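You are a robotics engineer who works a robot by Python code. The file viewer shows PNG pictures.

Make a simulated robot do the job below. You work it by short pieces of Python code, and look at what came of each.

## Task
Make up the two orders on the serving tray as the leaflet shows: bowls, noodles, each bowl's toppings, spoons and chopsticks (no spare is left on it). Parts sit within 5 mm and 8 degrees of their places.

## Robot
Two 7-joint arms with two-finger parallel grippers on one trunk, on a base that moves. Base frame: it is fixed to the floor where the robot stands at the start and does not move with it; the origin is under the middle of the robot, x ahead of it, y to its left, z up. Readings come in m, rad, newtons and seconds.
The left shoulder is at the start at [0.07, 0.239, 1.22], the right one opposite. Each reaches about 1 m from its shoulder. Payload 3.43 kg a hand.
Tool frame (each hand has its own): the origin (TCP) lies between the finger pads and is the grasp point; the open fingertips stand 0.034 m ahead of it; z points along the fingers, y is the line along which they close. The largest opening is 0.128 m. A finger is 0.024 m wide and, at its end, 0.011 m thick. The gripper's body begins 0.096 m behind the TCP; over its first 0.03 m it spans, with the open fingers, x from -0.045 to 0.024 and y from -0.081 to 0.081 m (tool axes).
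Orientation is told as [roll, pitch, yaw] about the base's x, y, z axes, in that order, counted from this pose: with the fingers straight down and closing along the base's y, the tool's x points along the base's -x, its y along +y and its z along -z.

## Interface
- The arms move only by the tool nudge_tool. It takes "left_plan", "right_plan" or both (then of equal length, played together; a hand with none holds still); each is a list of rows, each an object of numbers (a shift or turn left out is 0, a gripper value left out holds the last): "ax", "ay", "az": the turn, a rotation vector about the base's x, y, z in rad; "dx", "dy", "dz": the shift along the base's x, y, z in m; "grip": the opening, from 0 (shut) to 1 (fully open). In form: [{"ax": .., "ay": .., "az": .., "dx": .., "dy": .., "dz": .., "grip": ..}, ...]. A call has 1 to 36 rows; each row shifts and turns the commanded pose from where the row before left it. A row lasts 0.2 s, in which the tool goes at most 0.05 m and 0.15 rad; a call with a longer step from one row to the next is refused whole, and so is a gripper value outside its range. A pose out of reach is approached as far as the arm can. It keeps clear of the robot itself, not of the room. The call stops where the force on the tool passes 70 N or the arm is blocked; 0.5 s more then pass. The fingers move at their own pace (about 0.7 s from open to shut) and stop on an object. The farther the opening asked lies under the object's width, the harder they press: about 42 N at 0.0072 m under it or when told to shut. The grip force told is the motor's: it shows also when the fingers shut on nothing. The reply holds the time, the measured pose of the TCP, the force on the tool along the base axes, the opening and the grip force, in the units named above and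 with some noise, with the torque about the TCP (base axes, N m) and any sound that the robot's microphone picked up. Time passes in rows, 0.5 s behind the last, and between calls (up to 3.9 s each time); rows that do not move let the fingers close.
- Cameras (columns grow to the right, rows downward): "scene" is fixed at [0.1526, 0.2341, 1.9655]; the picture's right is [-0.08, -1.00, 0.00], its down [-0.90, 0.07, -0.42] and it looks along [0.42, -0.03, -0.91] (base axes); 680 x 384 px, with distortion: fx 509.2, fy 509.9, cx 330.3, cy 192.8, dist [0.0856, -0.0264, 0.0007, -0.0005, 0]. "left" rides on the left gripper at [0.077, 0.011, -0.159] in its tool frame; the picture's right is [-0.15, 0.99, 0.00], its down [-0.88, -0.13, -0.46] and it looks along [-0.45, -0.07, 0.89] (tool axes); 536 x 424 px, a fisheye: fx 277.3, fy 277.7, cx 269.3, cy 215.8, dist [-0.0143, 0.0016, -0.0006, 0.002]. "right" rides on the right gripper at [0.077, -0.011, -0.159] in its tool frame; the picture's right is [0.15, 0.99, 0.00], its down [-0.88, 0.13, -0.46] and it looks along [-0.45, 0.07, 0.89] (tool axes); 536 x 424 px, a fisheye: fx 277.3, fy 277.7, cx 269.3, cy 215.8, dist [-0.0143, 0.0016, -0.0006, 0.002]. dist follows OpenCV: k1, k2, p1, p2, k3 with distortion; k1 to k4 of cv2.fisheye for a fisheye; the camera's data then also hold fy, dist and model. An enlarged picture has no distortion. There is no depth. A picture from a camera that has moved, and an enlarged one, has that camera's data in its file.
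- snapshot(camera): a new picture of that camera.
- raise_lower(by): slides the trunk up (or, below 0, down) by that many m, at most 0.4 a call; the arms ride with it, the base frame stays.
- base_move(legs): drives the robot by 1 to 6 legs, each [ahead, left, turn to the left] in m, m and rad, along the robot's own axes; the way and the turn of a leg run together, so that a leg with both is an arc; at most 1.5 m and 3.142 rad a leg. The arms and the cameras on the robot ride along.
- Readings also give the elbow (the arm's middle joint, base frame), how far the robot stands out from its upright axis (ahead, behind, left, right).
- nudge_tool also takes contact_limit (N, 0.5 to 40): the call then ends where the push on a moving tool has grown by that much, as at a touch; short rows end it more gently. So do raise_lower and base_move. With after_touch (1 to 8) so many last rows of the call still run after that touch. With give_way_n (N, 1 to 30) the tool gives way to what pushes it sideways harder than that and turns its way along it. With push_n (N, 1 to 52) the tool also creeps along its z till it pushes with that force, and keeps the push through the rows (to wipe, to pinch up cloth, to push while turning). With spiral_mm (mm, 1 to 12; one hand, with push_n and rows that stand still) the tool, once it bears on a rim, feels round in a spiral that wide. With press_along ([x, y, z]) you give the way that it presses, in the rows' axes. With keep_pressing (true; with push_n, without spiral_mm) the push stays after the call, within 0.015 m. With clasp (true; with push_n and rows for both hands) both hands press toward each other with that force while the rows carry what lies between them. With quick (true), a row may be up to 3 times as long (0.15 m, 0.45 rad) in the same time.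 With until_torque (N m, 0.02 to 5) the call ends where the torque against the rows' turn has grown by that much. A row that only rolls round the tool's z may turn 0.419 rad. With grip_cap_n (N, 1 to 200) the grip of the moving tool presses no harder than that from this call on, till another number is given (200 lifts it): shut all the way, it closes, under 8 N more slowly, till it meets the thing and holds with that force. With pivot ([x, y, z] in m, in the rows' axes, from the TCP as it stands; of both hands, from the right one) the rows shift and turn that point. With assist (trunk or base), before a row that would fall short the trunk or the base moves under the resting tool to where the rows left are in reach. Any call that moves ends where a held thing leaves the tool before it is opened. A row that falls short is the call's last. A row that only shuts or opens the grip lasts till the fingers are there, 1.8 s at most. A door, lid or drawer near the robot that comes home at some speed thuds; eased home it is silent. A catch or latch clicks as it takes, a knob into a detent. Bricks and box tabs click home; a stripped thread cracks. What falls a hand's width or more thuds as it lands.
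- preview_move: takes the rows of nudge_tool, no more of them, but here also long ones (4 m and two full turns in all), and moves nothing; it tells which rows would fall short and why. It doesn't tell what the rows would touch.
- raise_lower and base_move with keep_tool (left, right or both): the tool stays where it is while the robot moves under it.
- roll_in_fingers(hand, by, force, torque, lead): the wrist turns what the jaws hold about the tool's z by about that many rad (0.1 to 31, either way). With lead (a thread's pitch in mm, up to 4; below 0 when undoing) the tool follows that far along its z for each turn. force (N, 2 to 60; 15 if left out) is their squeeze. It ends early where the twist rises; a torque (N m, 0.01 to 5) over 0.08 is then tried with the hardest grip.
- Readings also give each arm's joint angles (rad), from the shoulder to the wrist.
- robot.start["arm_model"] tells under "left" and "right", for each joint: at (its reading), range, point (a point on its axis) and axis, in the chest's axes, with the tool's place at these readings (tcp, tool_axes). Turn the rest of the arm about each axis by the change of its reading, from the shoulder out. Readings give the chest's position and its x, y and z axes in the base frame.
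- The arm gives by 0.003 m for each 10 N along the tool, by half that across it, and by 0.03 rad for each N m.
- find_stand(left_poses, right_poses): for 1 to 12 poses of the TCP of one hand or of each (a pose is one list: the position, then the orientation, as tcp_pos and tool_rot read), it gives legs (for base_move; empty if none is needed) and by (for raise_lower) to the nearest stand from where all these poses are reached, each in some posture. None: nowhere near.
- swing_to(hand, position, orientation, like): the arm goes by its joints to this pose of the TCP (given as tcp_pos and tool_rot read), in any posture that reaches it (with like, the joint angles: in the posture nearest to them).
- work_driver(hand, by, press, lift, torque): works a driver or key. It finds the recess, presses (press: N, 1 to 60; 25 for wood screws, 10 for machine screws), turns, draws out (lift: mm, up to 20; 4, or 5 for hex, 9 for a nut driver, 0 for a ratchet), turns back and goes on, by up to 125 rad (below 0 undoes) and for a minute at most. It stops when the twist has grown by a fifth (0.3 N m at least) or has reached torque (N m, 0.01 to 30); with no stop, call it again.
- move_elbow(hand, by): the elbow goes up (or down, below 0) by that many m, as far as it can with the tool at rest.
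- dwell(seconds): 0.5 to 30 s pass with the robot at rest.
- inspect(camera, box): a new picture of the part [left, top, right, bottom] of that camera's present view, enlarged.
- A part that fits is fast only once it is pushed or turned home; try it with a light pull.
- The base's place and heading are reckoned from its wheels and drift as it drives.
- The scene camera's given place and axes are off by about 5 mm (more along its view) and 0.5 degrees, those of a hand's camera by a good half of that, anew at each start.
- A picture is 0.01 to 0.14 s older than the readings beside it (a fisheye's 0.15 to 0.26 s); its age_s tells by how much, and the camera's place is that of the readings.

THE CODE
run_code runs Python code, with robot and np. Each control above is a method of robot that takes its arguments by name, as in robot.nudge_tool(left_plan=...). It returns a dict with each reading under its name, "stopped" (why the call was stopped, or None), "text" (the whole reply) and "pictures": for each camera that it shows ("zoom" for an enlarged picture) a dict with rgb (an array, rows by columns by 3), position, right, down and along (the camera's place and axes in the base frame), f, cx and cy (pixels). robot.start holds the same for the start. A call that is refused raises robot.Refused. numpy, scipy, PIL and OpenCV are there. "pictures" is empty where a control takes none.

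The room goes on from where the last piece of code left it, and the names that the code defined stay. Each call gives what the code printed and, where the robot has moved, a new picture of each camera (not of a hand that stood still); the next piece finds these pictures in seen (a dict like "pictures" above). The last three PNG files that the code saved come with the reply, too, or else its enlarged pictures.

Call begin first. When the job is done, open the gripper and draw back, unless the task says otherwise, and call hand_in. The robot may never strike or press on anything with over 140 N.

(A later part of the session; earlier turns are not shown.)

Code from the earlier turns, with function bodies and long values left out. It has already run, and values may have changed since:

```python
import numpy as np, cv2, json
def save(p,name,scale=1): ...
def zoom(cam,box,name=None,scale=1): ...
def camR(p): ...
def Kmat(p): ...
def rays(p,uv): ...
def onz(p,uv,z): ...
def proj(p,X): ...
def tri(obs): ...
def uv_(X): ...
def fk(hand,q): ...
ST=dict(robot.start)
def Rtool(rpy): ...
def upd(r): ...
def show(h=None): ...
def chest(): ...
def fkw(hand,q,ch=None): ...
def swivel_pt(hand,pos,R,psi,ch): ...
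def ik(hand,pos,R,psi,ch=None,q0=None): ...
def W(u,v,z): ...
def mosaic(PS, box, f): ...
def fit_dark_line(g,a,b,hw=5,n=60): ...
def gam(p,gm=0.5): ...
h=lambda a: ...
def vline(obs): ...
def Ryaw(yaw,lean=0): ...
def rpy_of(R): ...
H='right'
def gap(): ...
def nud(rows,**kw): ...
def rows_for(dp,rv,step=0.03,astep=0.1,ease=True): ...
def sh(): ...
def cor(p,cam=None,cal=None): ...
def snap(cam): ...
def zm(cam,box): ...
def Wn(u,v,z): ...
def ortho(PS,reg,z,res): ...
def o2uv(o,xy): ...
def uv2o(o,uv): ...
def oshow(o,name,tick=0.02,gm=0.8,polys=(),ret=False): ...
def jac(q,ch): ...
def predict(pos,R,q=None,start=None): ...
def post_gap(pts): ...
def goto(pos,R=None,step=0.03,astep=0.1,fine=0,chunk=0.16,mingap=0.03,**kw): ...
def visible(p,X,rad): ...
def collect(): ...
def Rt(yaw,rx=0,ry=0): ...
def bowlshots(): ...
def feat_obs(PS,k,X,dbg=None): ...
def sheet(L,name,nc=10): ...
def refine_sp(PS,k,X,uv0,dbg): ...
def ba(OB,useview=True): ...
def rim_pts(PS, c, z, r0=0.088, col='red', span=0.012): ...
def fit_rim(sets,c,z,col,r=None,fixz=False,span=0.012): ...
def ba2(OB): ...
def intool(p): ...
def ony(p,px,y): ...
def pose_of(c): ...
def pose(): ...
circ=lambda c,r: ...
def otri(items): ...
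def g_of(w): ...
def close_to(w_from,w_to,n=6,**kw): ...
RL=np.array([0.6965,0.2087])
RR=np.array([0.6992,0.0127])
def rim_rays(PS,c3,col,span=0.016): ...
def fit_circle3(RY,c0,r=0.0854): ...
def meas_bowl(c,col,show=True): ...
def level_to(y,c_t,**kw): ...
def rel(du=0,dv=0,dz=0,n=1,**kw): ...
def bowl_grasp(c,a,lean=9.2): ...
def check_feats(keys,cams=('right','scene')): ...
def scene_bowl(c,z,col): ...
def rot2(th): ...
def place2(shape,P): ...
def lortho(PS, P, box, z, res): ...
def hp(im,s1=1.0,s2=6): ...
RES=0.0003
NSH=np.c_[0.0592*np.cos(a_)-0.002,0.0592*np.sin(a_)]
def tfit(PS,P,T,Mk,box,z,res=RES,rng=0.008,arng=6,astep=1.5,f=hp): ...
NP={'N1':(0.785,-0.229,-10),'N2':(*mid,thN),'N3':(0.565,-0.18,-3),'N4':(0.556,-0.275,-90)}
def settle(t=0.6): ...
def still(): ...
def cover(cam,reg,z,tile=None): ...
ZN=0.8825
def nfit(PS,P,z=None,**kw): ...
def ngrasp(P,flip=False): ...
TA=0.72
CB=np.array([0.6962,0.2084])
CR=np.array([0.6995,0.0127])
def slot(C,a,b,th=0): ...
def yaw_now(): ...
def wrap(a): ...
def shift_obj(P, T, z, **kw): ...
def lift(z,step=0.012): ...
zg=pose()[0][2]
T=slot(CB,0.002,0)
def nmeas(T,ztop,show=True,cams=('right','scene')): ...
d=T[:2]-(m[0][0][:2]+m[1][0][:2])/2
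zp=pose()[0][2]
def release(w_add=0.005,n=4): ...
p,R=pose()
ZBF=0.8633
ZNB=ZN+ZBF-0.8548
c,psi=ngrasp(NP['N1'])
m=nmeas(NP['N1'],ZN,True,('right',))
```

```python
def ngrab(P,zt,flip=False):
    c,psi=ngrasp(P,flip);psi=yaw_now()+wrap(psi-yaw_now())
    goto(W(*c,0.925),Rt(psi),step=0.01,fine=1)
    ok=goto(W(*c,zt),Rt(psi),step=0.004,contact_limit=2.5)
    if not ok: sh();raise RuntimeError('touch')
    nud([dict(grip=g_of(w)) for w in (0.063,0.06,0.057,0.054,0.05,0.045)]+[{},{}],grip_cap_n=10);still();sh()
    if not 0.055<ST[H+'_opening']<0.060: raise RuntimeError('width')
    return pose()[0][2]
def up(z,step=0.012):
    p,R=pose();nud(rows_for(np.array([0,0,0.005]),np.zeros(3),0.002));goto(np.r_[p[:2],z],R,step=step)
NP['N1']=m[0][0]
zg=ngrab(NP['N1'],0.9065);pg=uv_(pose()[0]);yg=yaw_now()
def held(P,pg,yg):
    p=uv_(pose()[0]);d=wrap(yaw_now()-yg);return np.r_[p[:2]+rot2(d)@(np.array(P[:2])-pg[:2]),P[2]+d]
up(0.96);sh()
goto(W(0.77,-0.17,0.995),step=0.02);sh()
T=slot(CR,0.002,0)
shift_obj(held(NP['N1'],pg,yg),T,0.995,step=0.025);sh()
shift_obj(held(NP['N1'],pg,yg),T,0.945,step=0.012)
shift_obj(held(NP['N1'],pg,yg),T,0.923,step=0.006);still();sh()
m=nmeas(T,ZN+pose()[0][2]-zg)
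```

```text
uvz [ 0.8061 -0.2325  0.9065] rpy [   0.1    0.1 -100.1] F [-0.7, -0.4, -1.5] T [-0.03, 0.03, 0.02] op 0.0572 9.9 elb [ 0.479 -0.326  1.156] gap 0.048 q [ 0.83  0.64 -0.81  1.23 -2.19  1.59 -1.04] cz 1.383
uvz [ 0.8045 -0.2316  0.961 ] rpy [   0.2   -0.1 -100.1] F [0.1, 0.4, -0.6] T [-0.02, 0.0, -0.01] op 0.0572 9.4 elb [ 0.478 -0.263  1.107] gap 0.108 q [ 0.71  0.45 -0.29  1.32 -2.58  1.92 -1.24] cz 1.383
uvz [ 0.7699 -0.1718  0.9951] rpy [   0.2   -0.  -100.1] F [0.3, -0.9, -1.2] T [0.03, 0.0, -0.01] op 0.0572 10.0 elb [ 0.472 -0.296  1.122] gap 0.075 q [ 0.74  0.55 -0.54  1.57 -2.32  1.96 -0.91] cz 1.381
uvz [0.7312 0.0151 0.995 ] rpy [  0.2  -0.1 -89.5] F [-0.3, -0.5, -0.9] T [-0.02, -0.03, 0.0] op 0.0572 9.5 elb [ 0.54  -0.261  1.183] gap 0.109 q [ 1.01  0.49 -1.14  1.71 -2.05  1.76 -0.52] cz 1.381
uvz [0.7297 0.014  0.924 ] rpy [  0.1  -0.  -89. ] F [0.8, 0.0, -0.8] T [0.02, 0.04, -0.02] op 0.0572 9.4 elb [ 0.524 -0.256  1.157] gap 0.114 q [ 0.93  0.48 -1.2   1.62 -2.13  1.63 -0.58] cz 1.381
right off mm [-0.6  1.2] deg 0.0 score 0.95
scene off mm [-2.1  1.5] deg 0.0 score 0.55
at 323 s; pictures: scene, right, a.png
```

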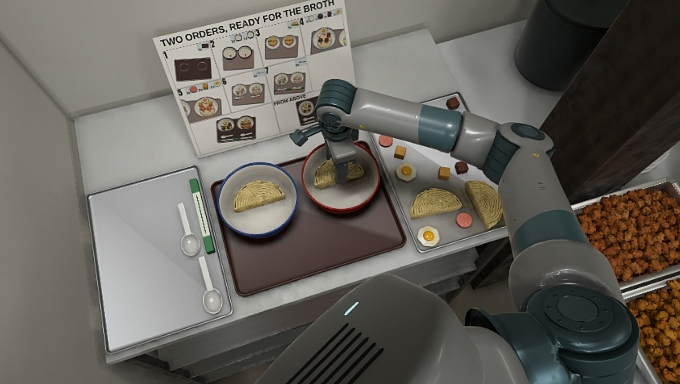

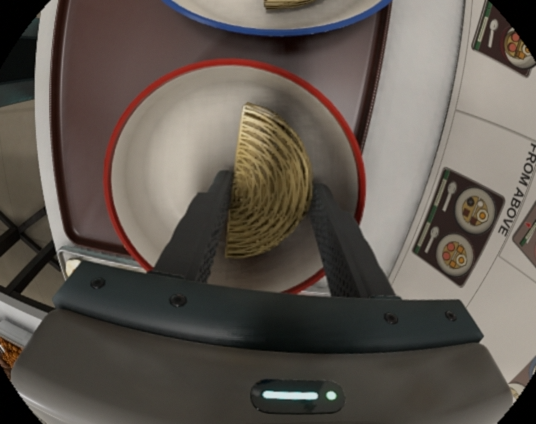

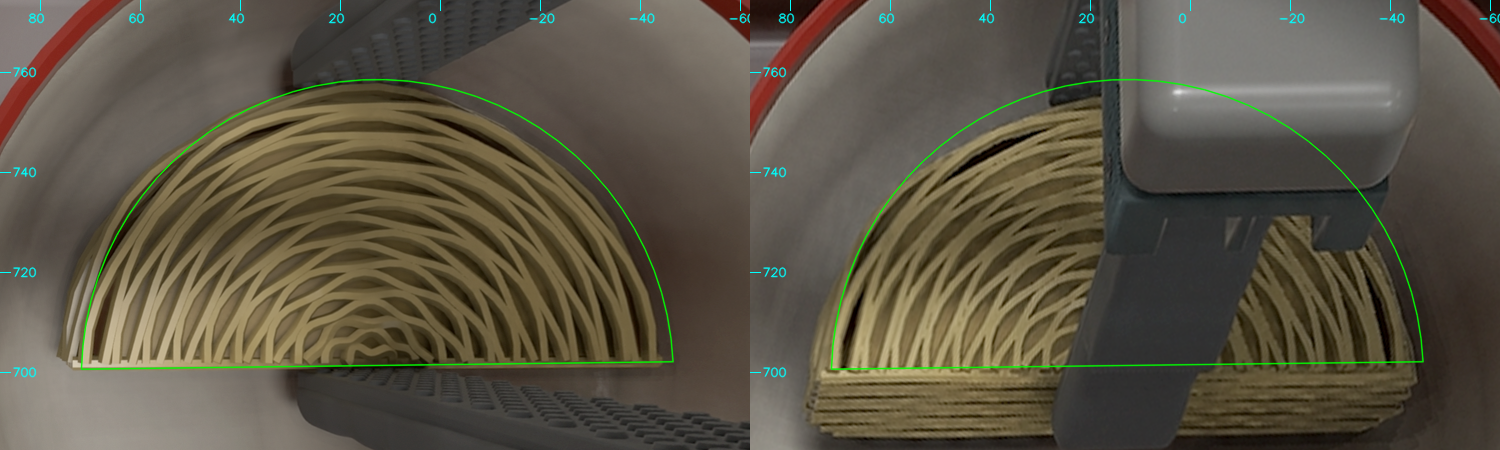

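```python
def release(w_add=0.004):
    w0=ST[H+'_opening'];nud([dict(grip=g_of(w0+w_add)),{},{},{}])
rel(0.001,-0.0013,-0.002)
r=rel(0,0,-0.012,12,contact_limit=1.5);still();sh()
zp=pose()[0][2];print('bowl floor',0.8548+zp-zg)
m=nmeas(T,ZN+zp-zg,False)
release(0.004);sh()
p,R=pose();goto(np.r_[p[:2],0.935],step=0.005);goto(np.r_[p[:2],0.985],step=0.02);sh()
nud([dict(grip=g_of(0.067))])
TR1=T
# N3: pick with the hand turned half round
c,psi=ngrasp(NP['N3'],True);print(psi)
goto(W(0.68,-0.05,0.985),Rt(-180));upd(robot.move_elbow(hand=H,by=-0.08));sh()
goto(W(0.62,-0.14,0.97),Rt(psi));sh()
goto(W(*c,0.935),Rt(psi));sh()
m=nmeas(NP['N3'],ZN,True,('right',))
cr=scene_bowl(RR,0.9153,'red');m2=nmeas(TR1,ZNB,False,('scene',))
```

```text
STOPPED: stopped in row 8 (right hand): the force on the tool changed by as much as was asked; the commanded pose now lies on the row's line, as far along as the tool got
uvz [0.7285 0.0136 0.9163] rpy [  0.1   0.1 -89. ] F [1.0, -0.8, -0.5] T [-0.02, 0.03, 0.01] op 0.0572 9.7 elb [ 0.521 -0.258  1.154] gap 0.114 q [ 0.93  0.48 -1.2   1.6  -2.14  1.62 -0.58] cz 1.381
bowl floor 0.8646228198329167
right off mm [-1.8  0.9] deg 0.0 score 0.96
scene off mm [-1.5  0.6] deg 0.0 score 0.55
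uvz [0.7277 0.0122 0.9157] rpy [ -0.    0.  -88.9] F [0.5, -0.6, 1.1] T [0.0, 0.01, -0.01] op 0.0615 0.0 elb [ 0.52  -0.256  1.153] gap 0.114 q [ 0.92  0.48 -1.2   1.6  -2.13  1.62 -0.59] cz 1.381
uvz [0.7272 0.0111 0.9854] rpy [ -0.   -0.1 -89. ] F [0.4, 0.9, -0.8] T [0.01, 0.01, -0.01] op 0.0615 0.2 elb [ 0.536 -0.265  1.183] gap 0.106 q [ 1.    0.5  -1.16  1.7  -2.05  1.73 -0.53] cz 1.381
-273.0
uvz [ 0.6805 -0.0507  0.9854] rpy [ -0.3   0.1 179.8] F [0.0, 0.1, 0.2] T [0.0, -0.02, 0.0] op 0.0666 0.2 elb [ 0.459 -0.276  1.098] gap 0.100 q [ 0.68  0.51 -0.72  1.89 -2.26  2.    0.88] cz 1.381
uvz [ 0.6189 -0.1383  0.9682] rpy [ 0.3 -0.4 87.4] F [-0.8, -1.0, -0.7] T [-0.01, 0.02, 0.0] op 0.0666 0.1 elb [ 0.402 -0.394  1.158] gap 0.037 q [ 0.67  0.85 -0.88  2.05 -2.08  1.76  2.56] cz 1.383
uvz [ 0.593  -0.1797  0.935 ] rpy [ 0.1  0.3 86.8] F [0.4, 0.2, -1.2] T [0.02, -0.02, -0.02] op 0.0666 0.1 elb [ 0.357 -0.422  1.166] gap 0.050 q [ 0.56  0.96 -0.87  2.07 -2.12  1.64  2.52] cz 1.383
right off mm [-1.4  1.6] deg -1.5 score 0.87
red scene [699.8  12.2  85.8] 126
scene off mm [-0.9  0.3] deg 0.0 score 0.91
at 344 s; pictures: scene, right, a.png
```

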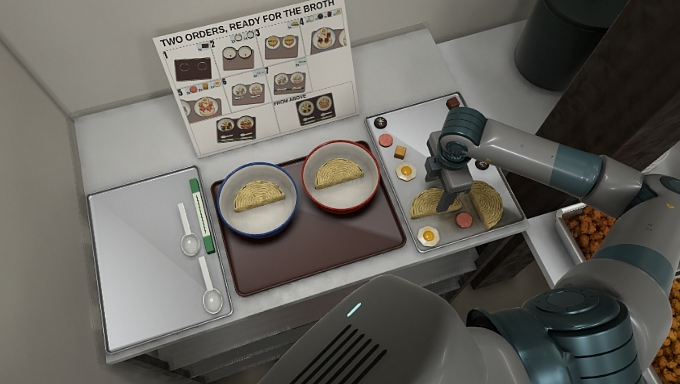

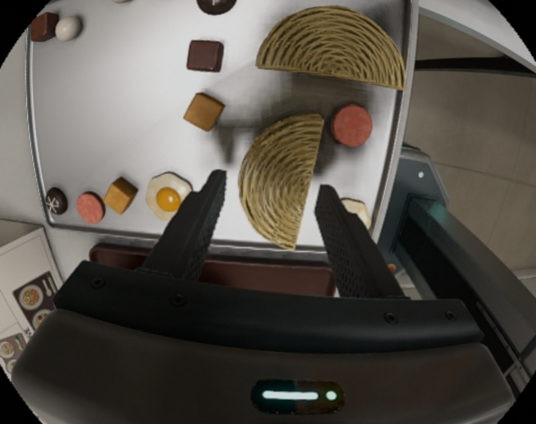

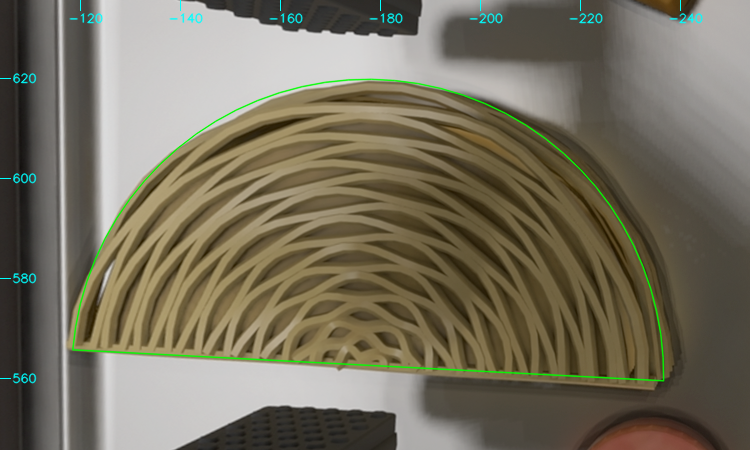

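```python
def tfit(PS,P,T,Mk,box,z,res=RES,rng=0.008,arng=6,astep=1.5,f=hp):
    P=np.array(P,float);Mk_=Mk if T.ndim==2 else np.repeat(Mk[...,None],T.shape[2],2)
    for rg,angs in ((rng,np.arange(-arng,arng+.01,astep)),(0.0015,np.arange(-1,1.01,0.25)*astep)):
        n=int(round(rg/res));bb=(box[0]-n*res,box[1]+n*res,box[2]-n*res,box[3]+n*res);best=None
        im0=f(lortho(PS,P,(bb[0]-40*res,bb[1]+40*res,bb[2]-40*res,bb[3]+40*res),z,res));c0=((bb[3])/res+40,(bb[1])/res+40)
        for a in angs:
            Mx=cv2.getRotationMatrix2D(c0,-a,1);im=cv2.warpAffine(im0,Mx,im0.shape[1::-1],flags=cv2.INTER_CUBIC)[40:-40,40:-40]
            s=cv2.matchTemplate(im,T*Mk_,cv2.TM_CCORR)/np.sqrt(np.sum(T*T*Mk_)*np.maximum(cv2.matchTemplate(im*im,Mk_,cv2.TM_CCORR),1e-6));y,x_=np.unravel_index(s.argmax(),s.shape)
            if best is None or s[y,x_]>best[0]: best=(s[y,x_],a,x_,y)
        sc,a,x_,y=best;P=np.r_[P[:2]+rot2(P[2]+a)@np.array([(n-y)*res,(n-x_)*res]),P[2]+a]
    return P,round(float(sc),2)
m=nmeas(NP['N3'],ZN,False,('right',));NP['N3']=m[0][0]
zg=ngrab(NP['N3'],0.9098,True);pg=uv_(pose()[0]);yg=yaw_now()
up(0.93);still();sh()
m=nmeas(held(NP['N3'],pg,yg),ZN+pose()[0][2]-zg,True,('right',))
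save(gam(zm('right',[170,70,380,280]),0.7),'b.png',2)
```

```text
right off mm [-1.4  1.6] deg -1.5 score 0.86
uvz [ 0.5883 -0.1783  0.9093] rpy [ 0.1 -0.1 85.7] F [0.1, 0.2, -0.2] T [0.01, -0.02, 0.0] op 0.0574 10.7 elb [ 0.353 -0.419  1.156] gap 0.056 q [ 0.52  0.94 -0.88  2.04 -2.16  1.6   2.52] cz 1.383
uvz [ 0.5893 -0.1793  0.9293] rpy [ 0.1 -0.1 85.6] F [0.3, 0.1, -1.2] T [-0.04, 0.01, 0.0] op 0.0574 10.7 elb [ 0.357 -0.422  1.166] gap 0.051 q [ 0.55  0.96 -0.88  2.07 -2.12  1.62  2.54] cz 1.380
right off mm [-1.9 -1.7] deg 0.0 score 0.86
at 352 s; pictures: scene, right, a.png, b.png
```

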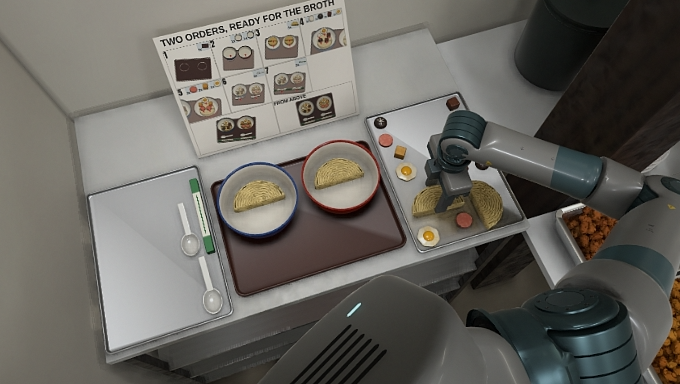

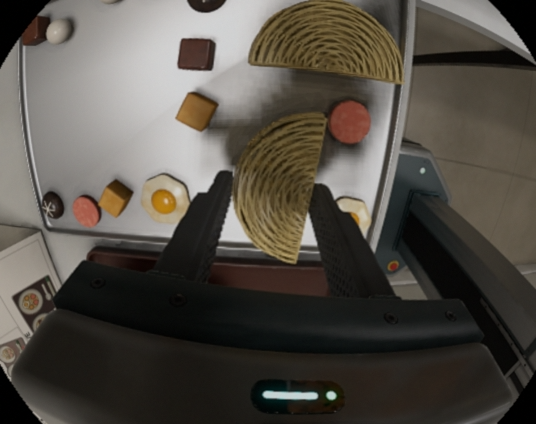

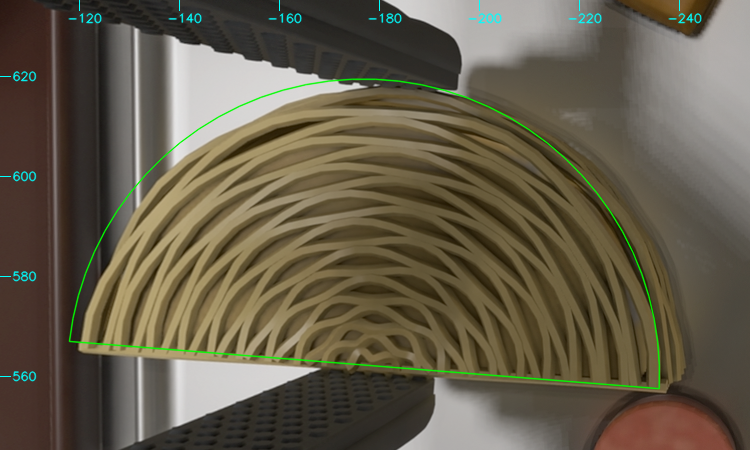

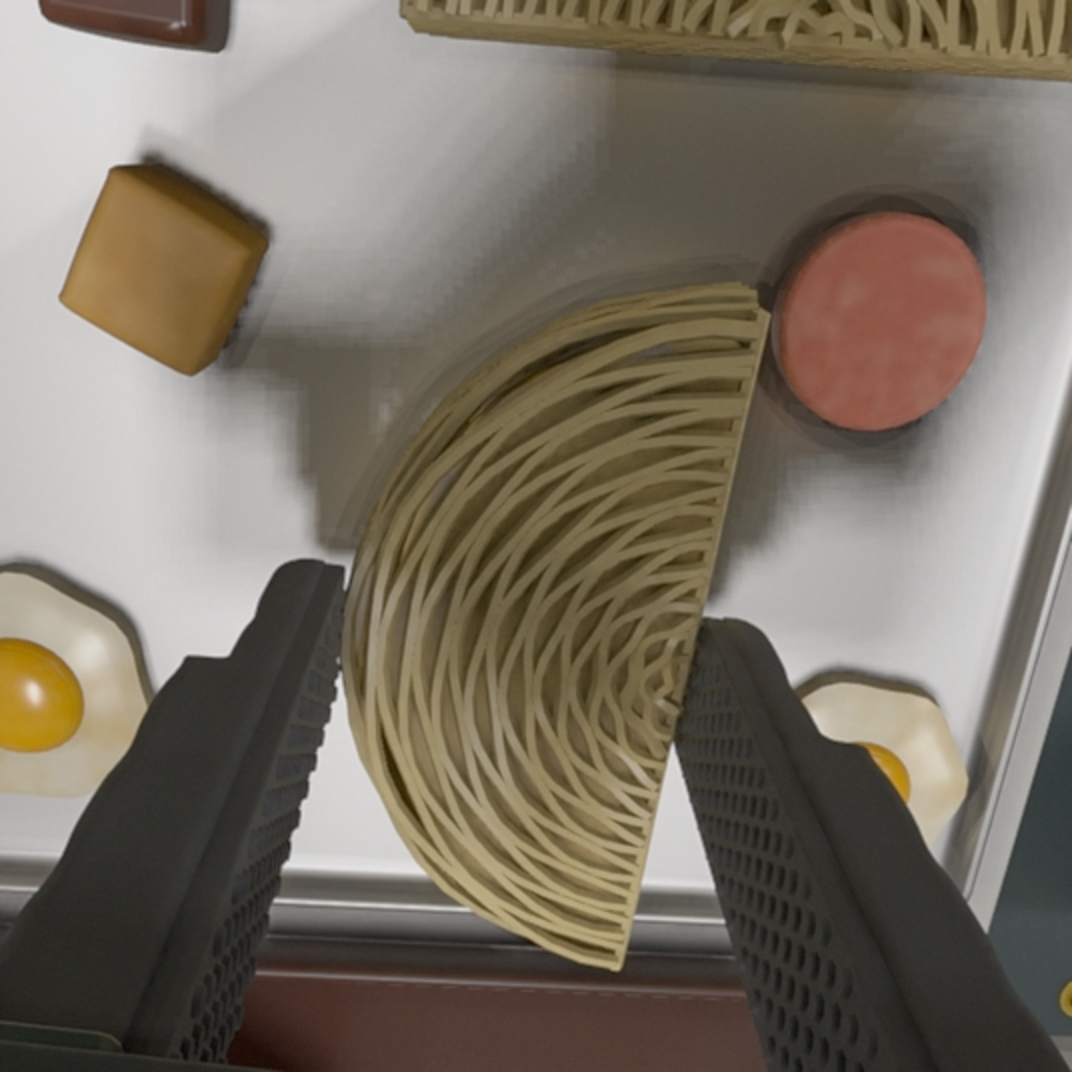

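```python
P1=m[0][0];settle(3);m=nmeas(P1,ZN+pose()[0][2]-zg,False,('right',));sh()
PH=m[0][0];pg=uv_(pose()[0]);yg=yaw_now()
up(0.985);
goto(W(0.60,-0.08,0.99),Rt(-240),step=0.02,astep=0.08);sh()
goto(W(0.64,0.05,0.99),Rt(-160),step=0.02,astep=0.08);sh()
CB=np.array([0.6972,0.2084])
T=slot(CB,-0.0022,0,180)
shift_obj(held(PH,pg,yg),T,0.99,step=0.02,astep=0.08);sh()
shift_obj(held(PH,pg,yg),T,0.958,step=0.008);still();sh()
m=nmeas(T,ZN+pose()[0][2]-zg)
TB1=slot(CB,0.002,0);mA=nmeas(TB1,ZNB,False)
```

```text
right off mm [-0.6  0.6] deg 0.4 score 0.85
uvz [ 0.5886 -0.1785  0.9299] rpy [ 0.2 -0.  85.7] F [-0.6, 0.2, -0.2] T [-0.01, -0.02, -0.01] op 0.0574 10.5 elb [ 0.356 -0.421  1.165] gap 0.051 q [ 0.56  0.96 -0.88  2.07 -2.12  1.62  2.54] cz 1.380
uvz [ 0.6008 -0.0791  0.99  ] rpy [  0.1   0.1 120. ] F [0.1, -0.7, -0.8] T [0.01, 0.0, -0.01] op 0.0574 11.2 elb [ 0.442 -0.37   1.172] gap 0.018 q [ 0.81  0.79 -1.05  2.15 -2.04  1.79  2.22] cz 1.380
uvz [0.6391 0.0491 0.9926] rpy [  -0.     0.  -160.1] F [-0.3, -0.2, -0.5] T [0.0, -0.02, -0.01] op 0.0574 10.5 elb [ 0.539 -0.273  1.192] gap 0.098 q [ 1.04  0.52 -1.32  1.97 -2.01  1.72  1.01] cz 1.382
uvz [0.6675 0.206  0.9879] rpy [ -0.2   0.1 -89.3] F [-0.6, -0.3, -0.5] T [0.04, 0.0, -0.03] op 0.0574 10.4 elb [ 0.597 -0.124  1.226] gap 0.246 q [ 1.2   0.16 -1.51  1.65 -1.94  1.6  -0.12] cz 1.383
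uvz [0.6658 0.2079 0.9582] rpy [  0.1  -0.2 -89.3] F [-0.4, 0.1, -0.4] T [0.04, -0.01, -0.02] op 0.0574 10.9 elb [ 0.593 -0.122  1.212] gap 0.249 q [ 1.16  0.16 -1.54  1.62 -1.98  1.56 -0.13] cz 1.383
right off mm [-0.3  1.2] deg 0.0 score 0.85
scene off mm [-0.3  1.2] deg 0.8 score 0.46
right off mm [ 0.3 -0.6] deg -0.4 score 0.63
scene off mm [ 0.9 -0.3] deg 0.4 score 0.22
at 375 s; pictures: scene, right, a.png
```

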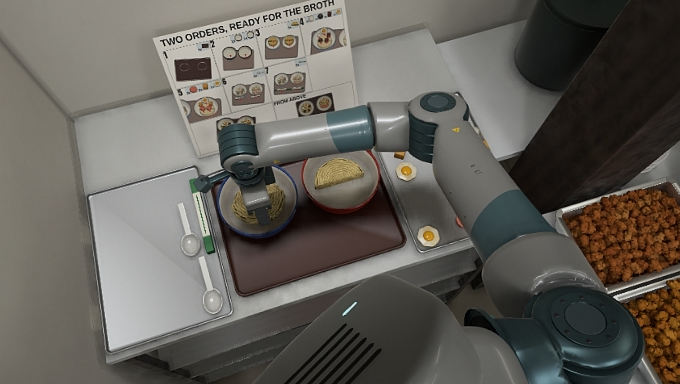

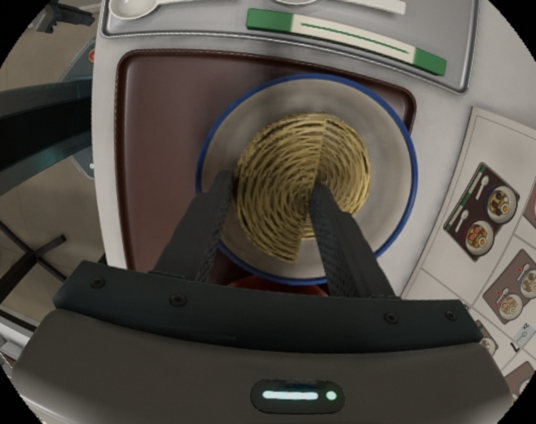

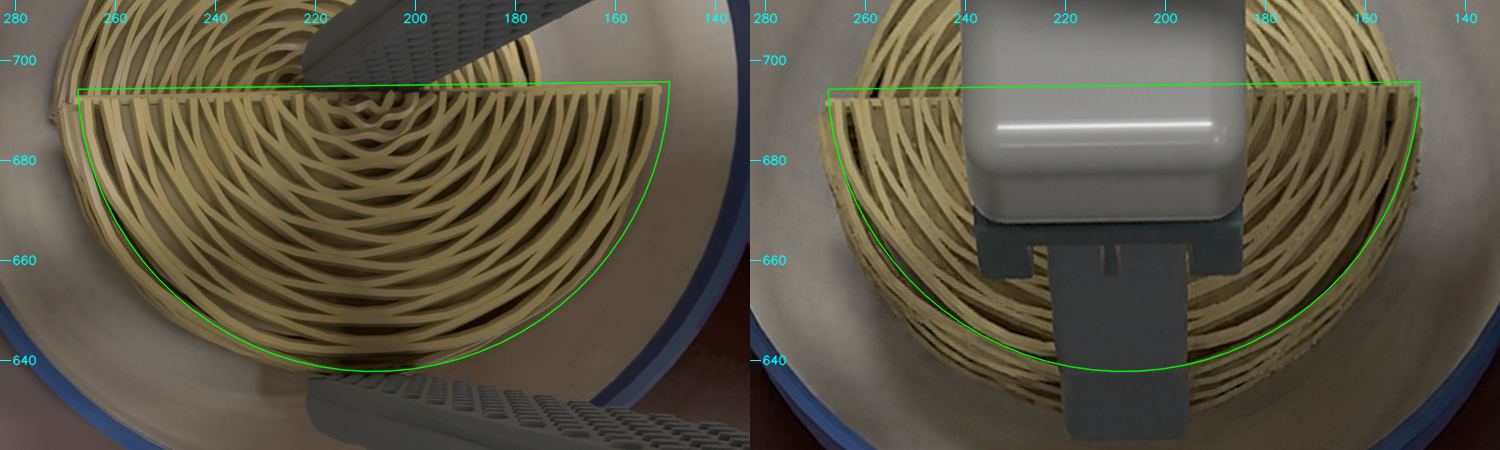

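```python
rel(0.0003,-0.001,-0.002)
r=rel(0,0,-0.036,24,contact_limit=1.5);still();sh()
zp=pose()[0][2];print('fingertip',zp-0.034,'cake bottom above floor',0.8548+zp-zg-ZBF)
m=nmeas(T,ZN+zp-zg,True)
```

```text
STOPPED: stopped in row 23 (right hand): the force on the tool changed by as much as was asked; the commanded pose now lies on the row's line, as far along as the tool got
uvz [0.6662 0.2059 0.9246] rpy [  0.2  -0.1 -89.2] F [0.2, -0.2, -0.6] T [-0.01, -0.01, -0.01] op 0.0574 10.6 elb [ 0.588 -0.123  1.195] gap 0.250 q [ 1.12  0.15 -1.57  1.57 -2.02  1.51 -0.16] cz 1.383
fingertip 0.8906373974704612 cake bottom above floor 0.006830225645951704
right off mm [ 0.  -0.9] deg 0.8 score 0.85
scene off mm [0. 0.] deg 0.4 score 0.44
at 381 s; pictures: scene, right, a.png
```

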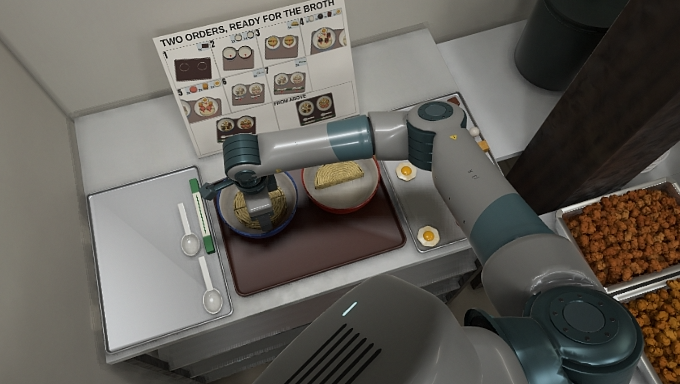

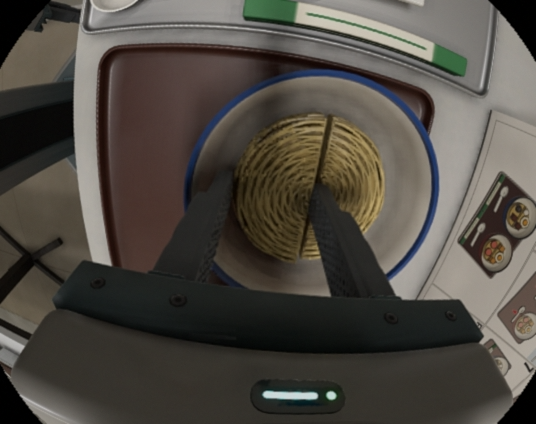

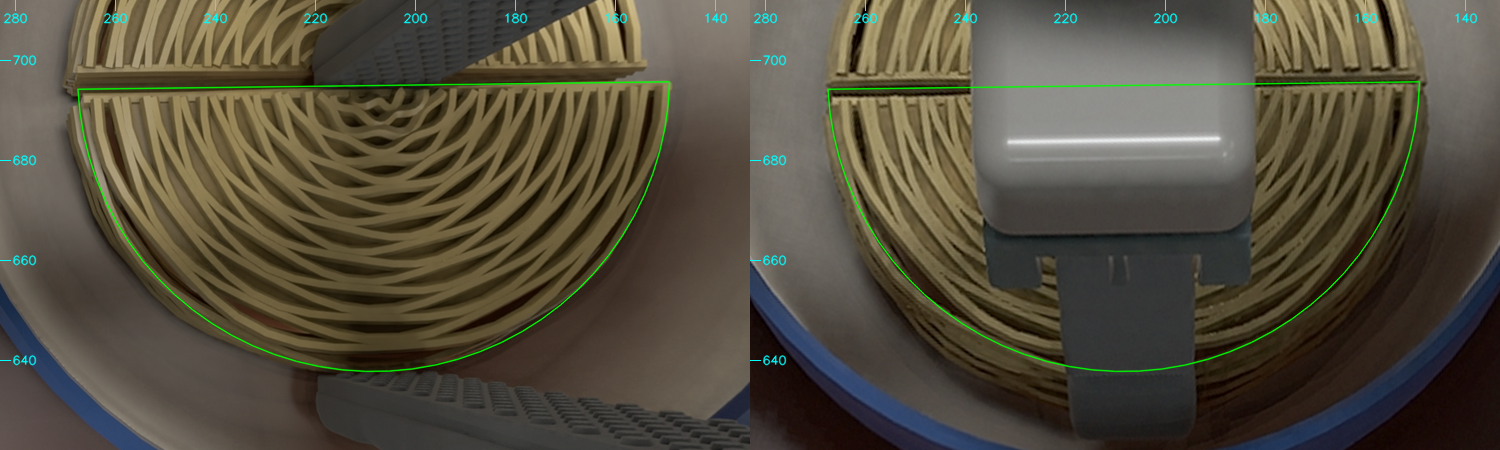

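```python
rel(0,0,0.0007)
nud([{},{},{}],grip_cap_n=2);sh()
release(0.004);sh()
p,R=pose();goto(np.r_[p[:2],0.94],step=0.005);goto(np.r_[p[:2],0.985],step=0.02);sh()
TB2=T
nud([dict(grip=g_of(0.067))])
goto(W(0.62,0.0,0.975),Rt(-50));upd(robot.move_elbow(hand=H,by=-0.1));sh()
c,psi=ngrasp(NP['N4'],True);psi=wrap(psi);print(psi)
goto(W(0.57,-0.15,0.95),Rt(-20));upd(robot.move_elbow(hand=H,by=-0.08));sh()
goto(W(*c,0.935),Rt(psi));sh()
m=nmeas(NP['N4'],ZN,True,('right',))
cb=scene_bowl(RL,0.9153,'blue');m2=nmeas(TB1,ZNB,False,('scene',));m2=nmeas(TB2,ZNB,False,('scene',))
```

```text
uvz [0.6658 0.2064 0.9247] rpy [  0.1  -0.3 -89.2] F [-0.4, 0.4, -0.3] T [0.01, -0.01, 0.01] op 0.0579 5.1 elb [ 0.588 -0.123  1.195] gap 0.250 q [ 1.12  0.15 -1.56  1.57 -2.02  1.51 -0.16] cz 1.383
uvz [0.6648 0.2054 0.9245] rpy [  0.1   0.2 -89.2] F [0.0, -1.1, 0.1] T [0.01, -0.01, 0.04] op 0.0617 0.2 elb [ 0.584 -0.122  1.197] gap 0.248 q [ 1.12  0.16 -1.56  1.58 -2.02  1.51 -0.16] cz 1.383
uvz [0.666  0.2059 0.9849] rpy [  0.2   0.2 -89.2] F [0.6, -0.3, -0.2] T [-0.01, -0.01, 0.01] op 0.0617 0.1 elb [ 0.597 -0.126  1.228] gap 0.243 q [ 1.19  0.17 -1.52  1.66 -1.95  1.59 -0.12] cz 1.383
uvz [ 0.6201 -0.0009  0.9742] rpy [  0.1  -0.2 -50.3] F [0.2, 0.3, -0.5] T [0.0, -0.02, 0.0] op 0.0669 0.0 elb [ 0.494 -0.311  1.166] gap 0.059 q [ 0.91  0.62 -1.21  2.05 -2.07  1.75 -0.98] cz 1.382
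0.0
uvz [ 0.5706 -0.1497  0.9513] rpy [  0.2   0.1 -19.6] F [-0.1, -1.0, -0.5] T [0.01, -0.01, 0.0] op 0.0669 0.2 elb [ 0.346 -0.387  1.116] gap 0.084 q [ 0.41  0.83 -0.65  2.17 -2.19  1.85 -1.9 ] cz 1.382
uvz [ 0.5532 -0.3003  0.9345] rpy [-0.2  0.1 -0.3] F [-0.4, -0.5, -0.4] T [0.02, 0.02, 0.02] op 0.0669 0.1 elb [ 0.254 -0.461  1.18 ] gap 0.046 q [ 0.13  1.09 -0.38  2.04 -2.09  1.6  -2.55] cz 1.380
right off mm [-1.2  1.2] deg 0.0 score 0.88
blue scene [698.5 208.5  85.9] 126
scene off mm [ 0.3 -0.3] deg -0.4 score 0.87
scene off mm [ 0.6 -0.3] deg 0.4 score 0.84
at 403 s; pictures: scene, right, a.png
```

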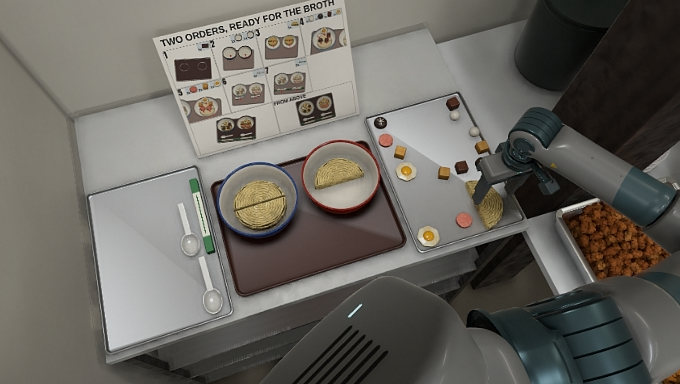

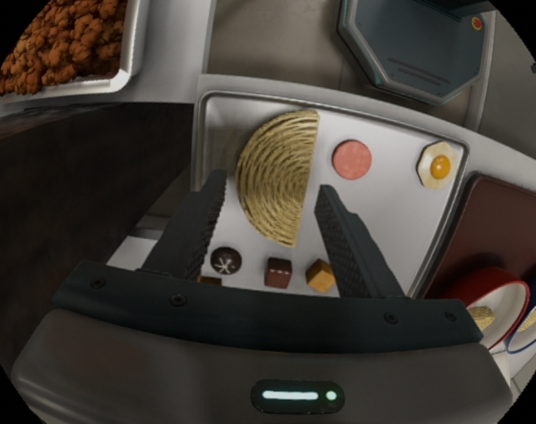

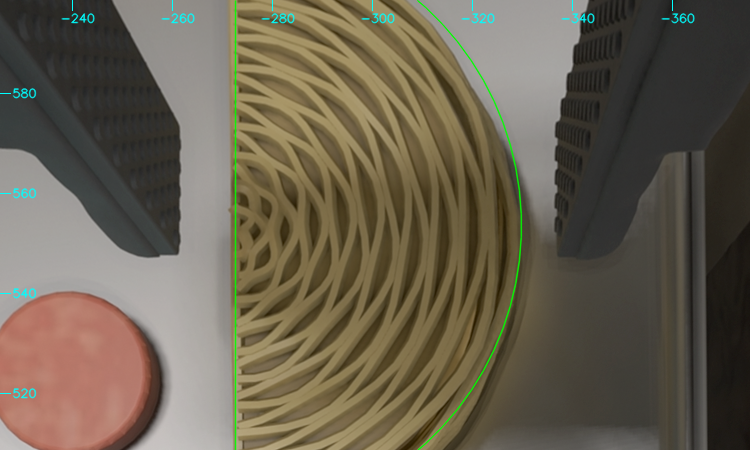

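```python
NP['N4']=m[0][0]
zg=ngrab(NP['N4'],0.9095,True)
up(0.93);still();sh()
pg=uv_(pose()[0]);yg=yaw_now();m=nmeas(NP['N4'],ZN+pose()[0][2]-zg,False,('right',));PH=m[0][0]
assert m[0][1]>0.7
up(0.95)
goto(W(0.55,-0.17,0.975),Rt(-30),step=0.02,astep=0.08);sh()
goto(W(0.56,-0.10,0.99),Rt(-50),step=0.02,astep=0.08);sh()
goto(W(0.58,0.0,0.99),Rt(-70),step=0.02,astep=0.08);sh()
T=slot(CR,-0.0026,0,180)
shift_obj(held(PH,pg,yg),T,0.99,step=0.02,astep=0.08);sh()
shift_obj(held(PH,pg,yg),T,0.958,step=0.008);still();sh()
m=nmeas(T,ZN+pose()[0][2]-zg)
mA=nmeas(TR1,ZNB,False)
```

```text
uvz [ 0.5524 -0.2992  0.9098] rpy [ 0.1 -0.1 -0.1] F [-0.4, 0.5, 0.8] T [-0.03, 0.01, 0.02] op 0.0576 10.7 elb [ 0.254 -0.456  1.169] gap 0.049 q [ 0.11  1.07 -0.4   2.01 -2.13  1.56 -2.57] cz 1.380
uvz [ 0.5542 -0.298   0.9312] rpy [ 0.1 -0.  -0.1] F [-0.3, -0.4, -1.3] T [0.0, 0.0, -0.02] op 0.0576 10.6 elb [ 0.257 -0.461  1.178] gap 0.046 q [ 0.13  1.09 -0.39  2.04 -2.1   1.58 -2.55] cz 1.380
right off mm [1.2 2.1] deg 0.0 score 0.86
uvz [ 0.5496 -0.1695  0.9756] rpy [ -0.4  -0.1 -29.4] F [-0.8, 1.2, 0.0] T [0.01, 0.02, 0.0] op 0.0576 10.7 elb [ 0.339 -0.426  1.164] gap 0.067 q [ 0.48  0.97 -0.75  2.25 -2.09  1.77 -1.64] cz 1.382
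uvz [ 0.561  -0.1     0.9903] rpy [ -0.    0.3 -50.4] F [-0.6, 0.7, -1.4] T [-0.01, -0.05, 0.05] op 0.0576 10.4 elb [ 0.407 -0.398  1.172] gap 0.029 q [ 0.72  0.87 -1.01  2.27 -2.05  1.78 -1.08] cz 1.381
uvz [ 0.579  -0.0004  0.9903] rpy [ -0.1  -0.3 -70. ] F [-0.4, -0.2, -1.1] T [-0.01, 0.02, 0.03] op 0.0576 10.8 elb [ 0.494 -0.32   1.18 ] gap 0.048 q [ 0.94  0.65 -1.27  2.19 -2.04  1.76 -0.51] cz 1.382
uvz [0.6684 0.0113 0.9902] rpy [  0.3  -0.3 -89.5] F [0.0, 0.3, 0.2] T [-0.02, -0.03, -0.01] op 0.0576 10.3 elb [ 0.522 -0.29   1.181] gap 0.081 q [ 0.98  0.56 -1.21  1.92 -2.04  1.75 -0.36] cz 1.382
uvz [0.668  0.0126 0.9575] rpy [ -0.    0.3 -89.5] F [0.5, 0.3, -1.8] T [0.02, 0.01, -0.03] op 0.0576 10.8 elb [ 0.513 -0.289  1.167] gap 0.082 q [ 0.94  0.56 -1.23  1.87 -2.08  1.69 -0.4 ] cz 1.382
right off mm [-0.   0.9] deg 0.0 score 0.85
scene off mm [0.3 1.5] deg 0.0 score 0.47
right off mm [-1.2 -0.3] deg -0.4 score 0.62
scene off mm [-0.9  0.3] deg -1.1 score 0.31
at 427 s; pictures: scene, right, a.png
```

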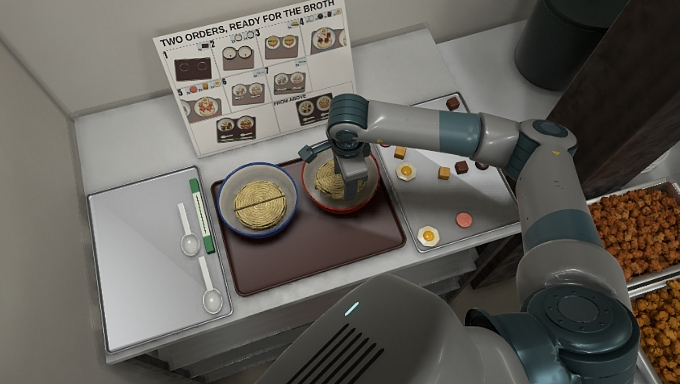

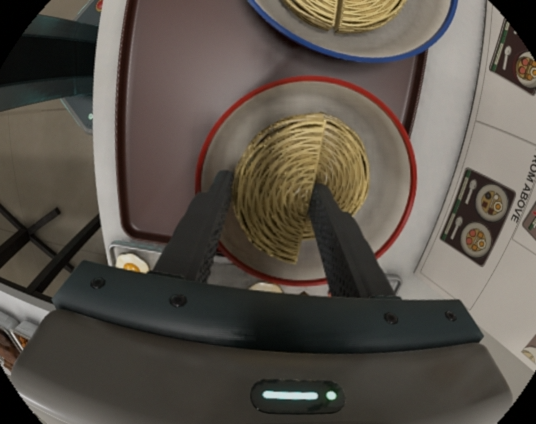

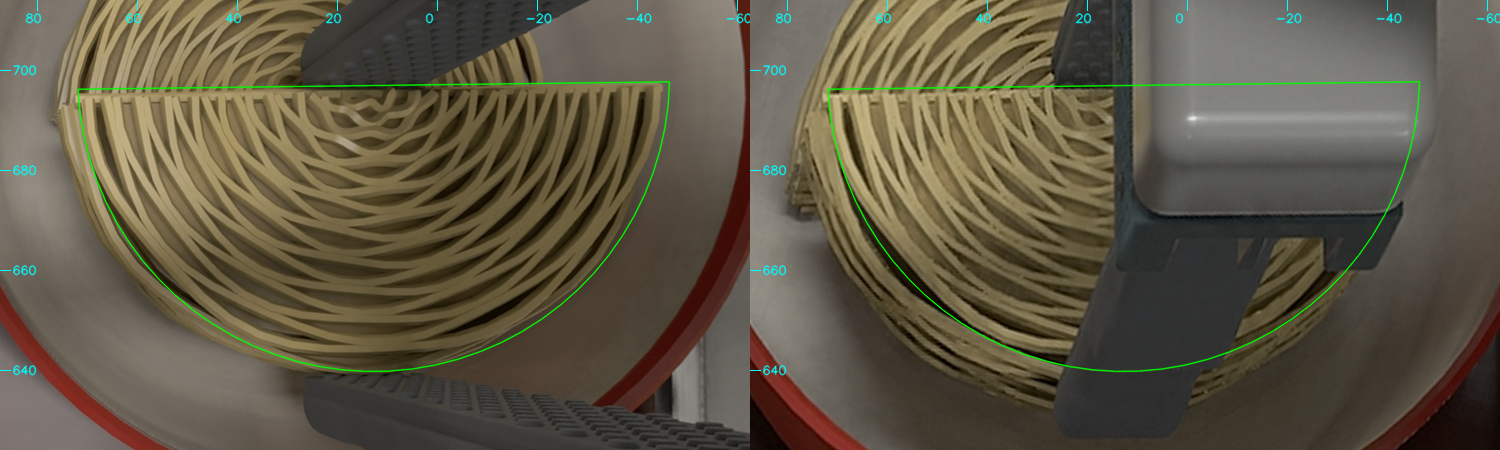

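```python
rel(0,-0.001,-0.002)
r=rel(0,0,-0.036,24,contact_limit=1.5);still();sh()
zp=pose()[0][2];print('fingertip',zp-0.034,'cake bottom above floor',0.8548+zp-zg-ZBF)
m=nmeas(T,ZN+zp-zg,False);TR2=T
assert zp<0.927 and np.linalg.norm(m[0][0][:2]-T[:2])<0.002
rel(0,0,0.0007);nud([{},{},{}],grip_cap_n=2);release(0.004);sh()
p,R=pose();goto(np.r_[p[:2],0.94],step=0.005);goto(np.r_[p[:2],0.985],step=0.02);sh()
nud([dict(grip=1)])
def park():
    goto(W(0.60,-0.02,0.98),Rt(-20));upd(robot.move_elbow(hand=H,by=-0.1))
    goto(W(0.55,-0.16,0.96),Rt(0));goto(W(0.44,-0.30,0.97),Rt(0));sh()
park()
SC1=cover('scene',(0.48,0.88,-0.37,0.32),0.87)
o=ortho(SC1,(0.58,0.82,-0.10,0.32),ZNB,0.0003)
oshow(o,'a',polys=[place2(NSH,t) for t in (TB1,TB2,TR1,TR2)])
for t in (TB1,TB2,TR1,TR2):
    P,sc=nfit(SC1,t,z=ZNB);print(((P-t)*[1000,1000,1]).round(1),sc)
cb=scene_bowl(RL,0.9153,'blue');cr=scene_bowl(RR,0.9153,'red')
oshow(ortho(SC1,(0.47,0.88,-0.38,-0.09),0.8675,0.00035),'b')
```

```text
STOPPED: stopped in row 23 (right hand): the force on the tool changed by as much as was asked; the commanded pose now lies on the row's line, as far along as the tool got
uvz [0.6667 0.0124 0.9238] rpy [  0.    0.4 -89.5] F [1.0, -0.5, 0.0] T [-0.02, -0.06, 0.02] op 0.0576 10.3 elb [ 0.505 -0.286  1.153] gap 0.083 q [ 0.9   0.56 -1.25  1.83 -2.12  1.64 -0.42] cz 1.382
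fingertip 0.8897607692330747 cake bottom above floor 0.005467245228646722
right off mm [-1.2  0.6] deg 0.0 score 0.85
scene off mm [-0.3 -0. ] deg 0.0 score 0.45
uvz [0.6677 0.0119 0.925 ] rpy [ -0.2   0.4 -89.5] F [-0.8, 0.1, 0.4] T [-0.03, -0.03, 0.02] op 0.0619 0.0 elb [ 0.505 -0.286  1.16 ] gap 0.083 q [ 0.91  0.56 -1.25  1.82 -2.12  1.64 -0.43] cz 1.382
uvz [0.6678 0.0132 0.9854] rpy [ -0.2   0.4 -89.5] F [0.2, -0.3, 0.1] T [0.01, 0.05, 0.0] op 0.0619 0.1 elb [ 0.524 -0.293  1.181] gap 0.080 q [ 0.98  0.56 -1.21  1.9  -2.03  1.73 -0.38] cz 1.382
uvz [ 0.4397 -0.3004  0.9703] rpy [-0.   0.1  0.2] F [0.2, 0.6, -0.1] T [0.03, 0.04, 0.02] op 0.1277 0.1 elb [ 0.228 -0.513  1.359] gap 0.091 q [ 0.42  1.56 -1.04  2.35 -2.04  1.16 -2.26] cz 1.382
[ 0.3 -0.3  0. ] 0.88
[ 0.6 -0.3  0.4] 0.85
[-0.9  0.3 -0.4] 0.91
[ 0.  -0.6  0. ] 0.85
blue scene [698.4 208.6  85.9] 126
red scene [699.6  12.3  85.9] 112
at 454 s; pictures: scene, right, a.png, b.png
```

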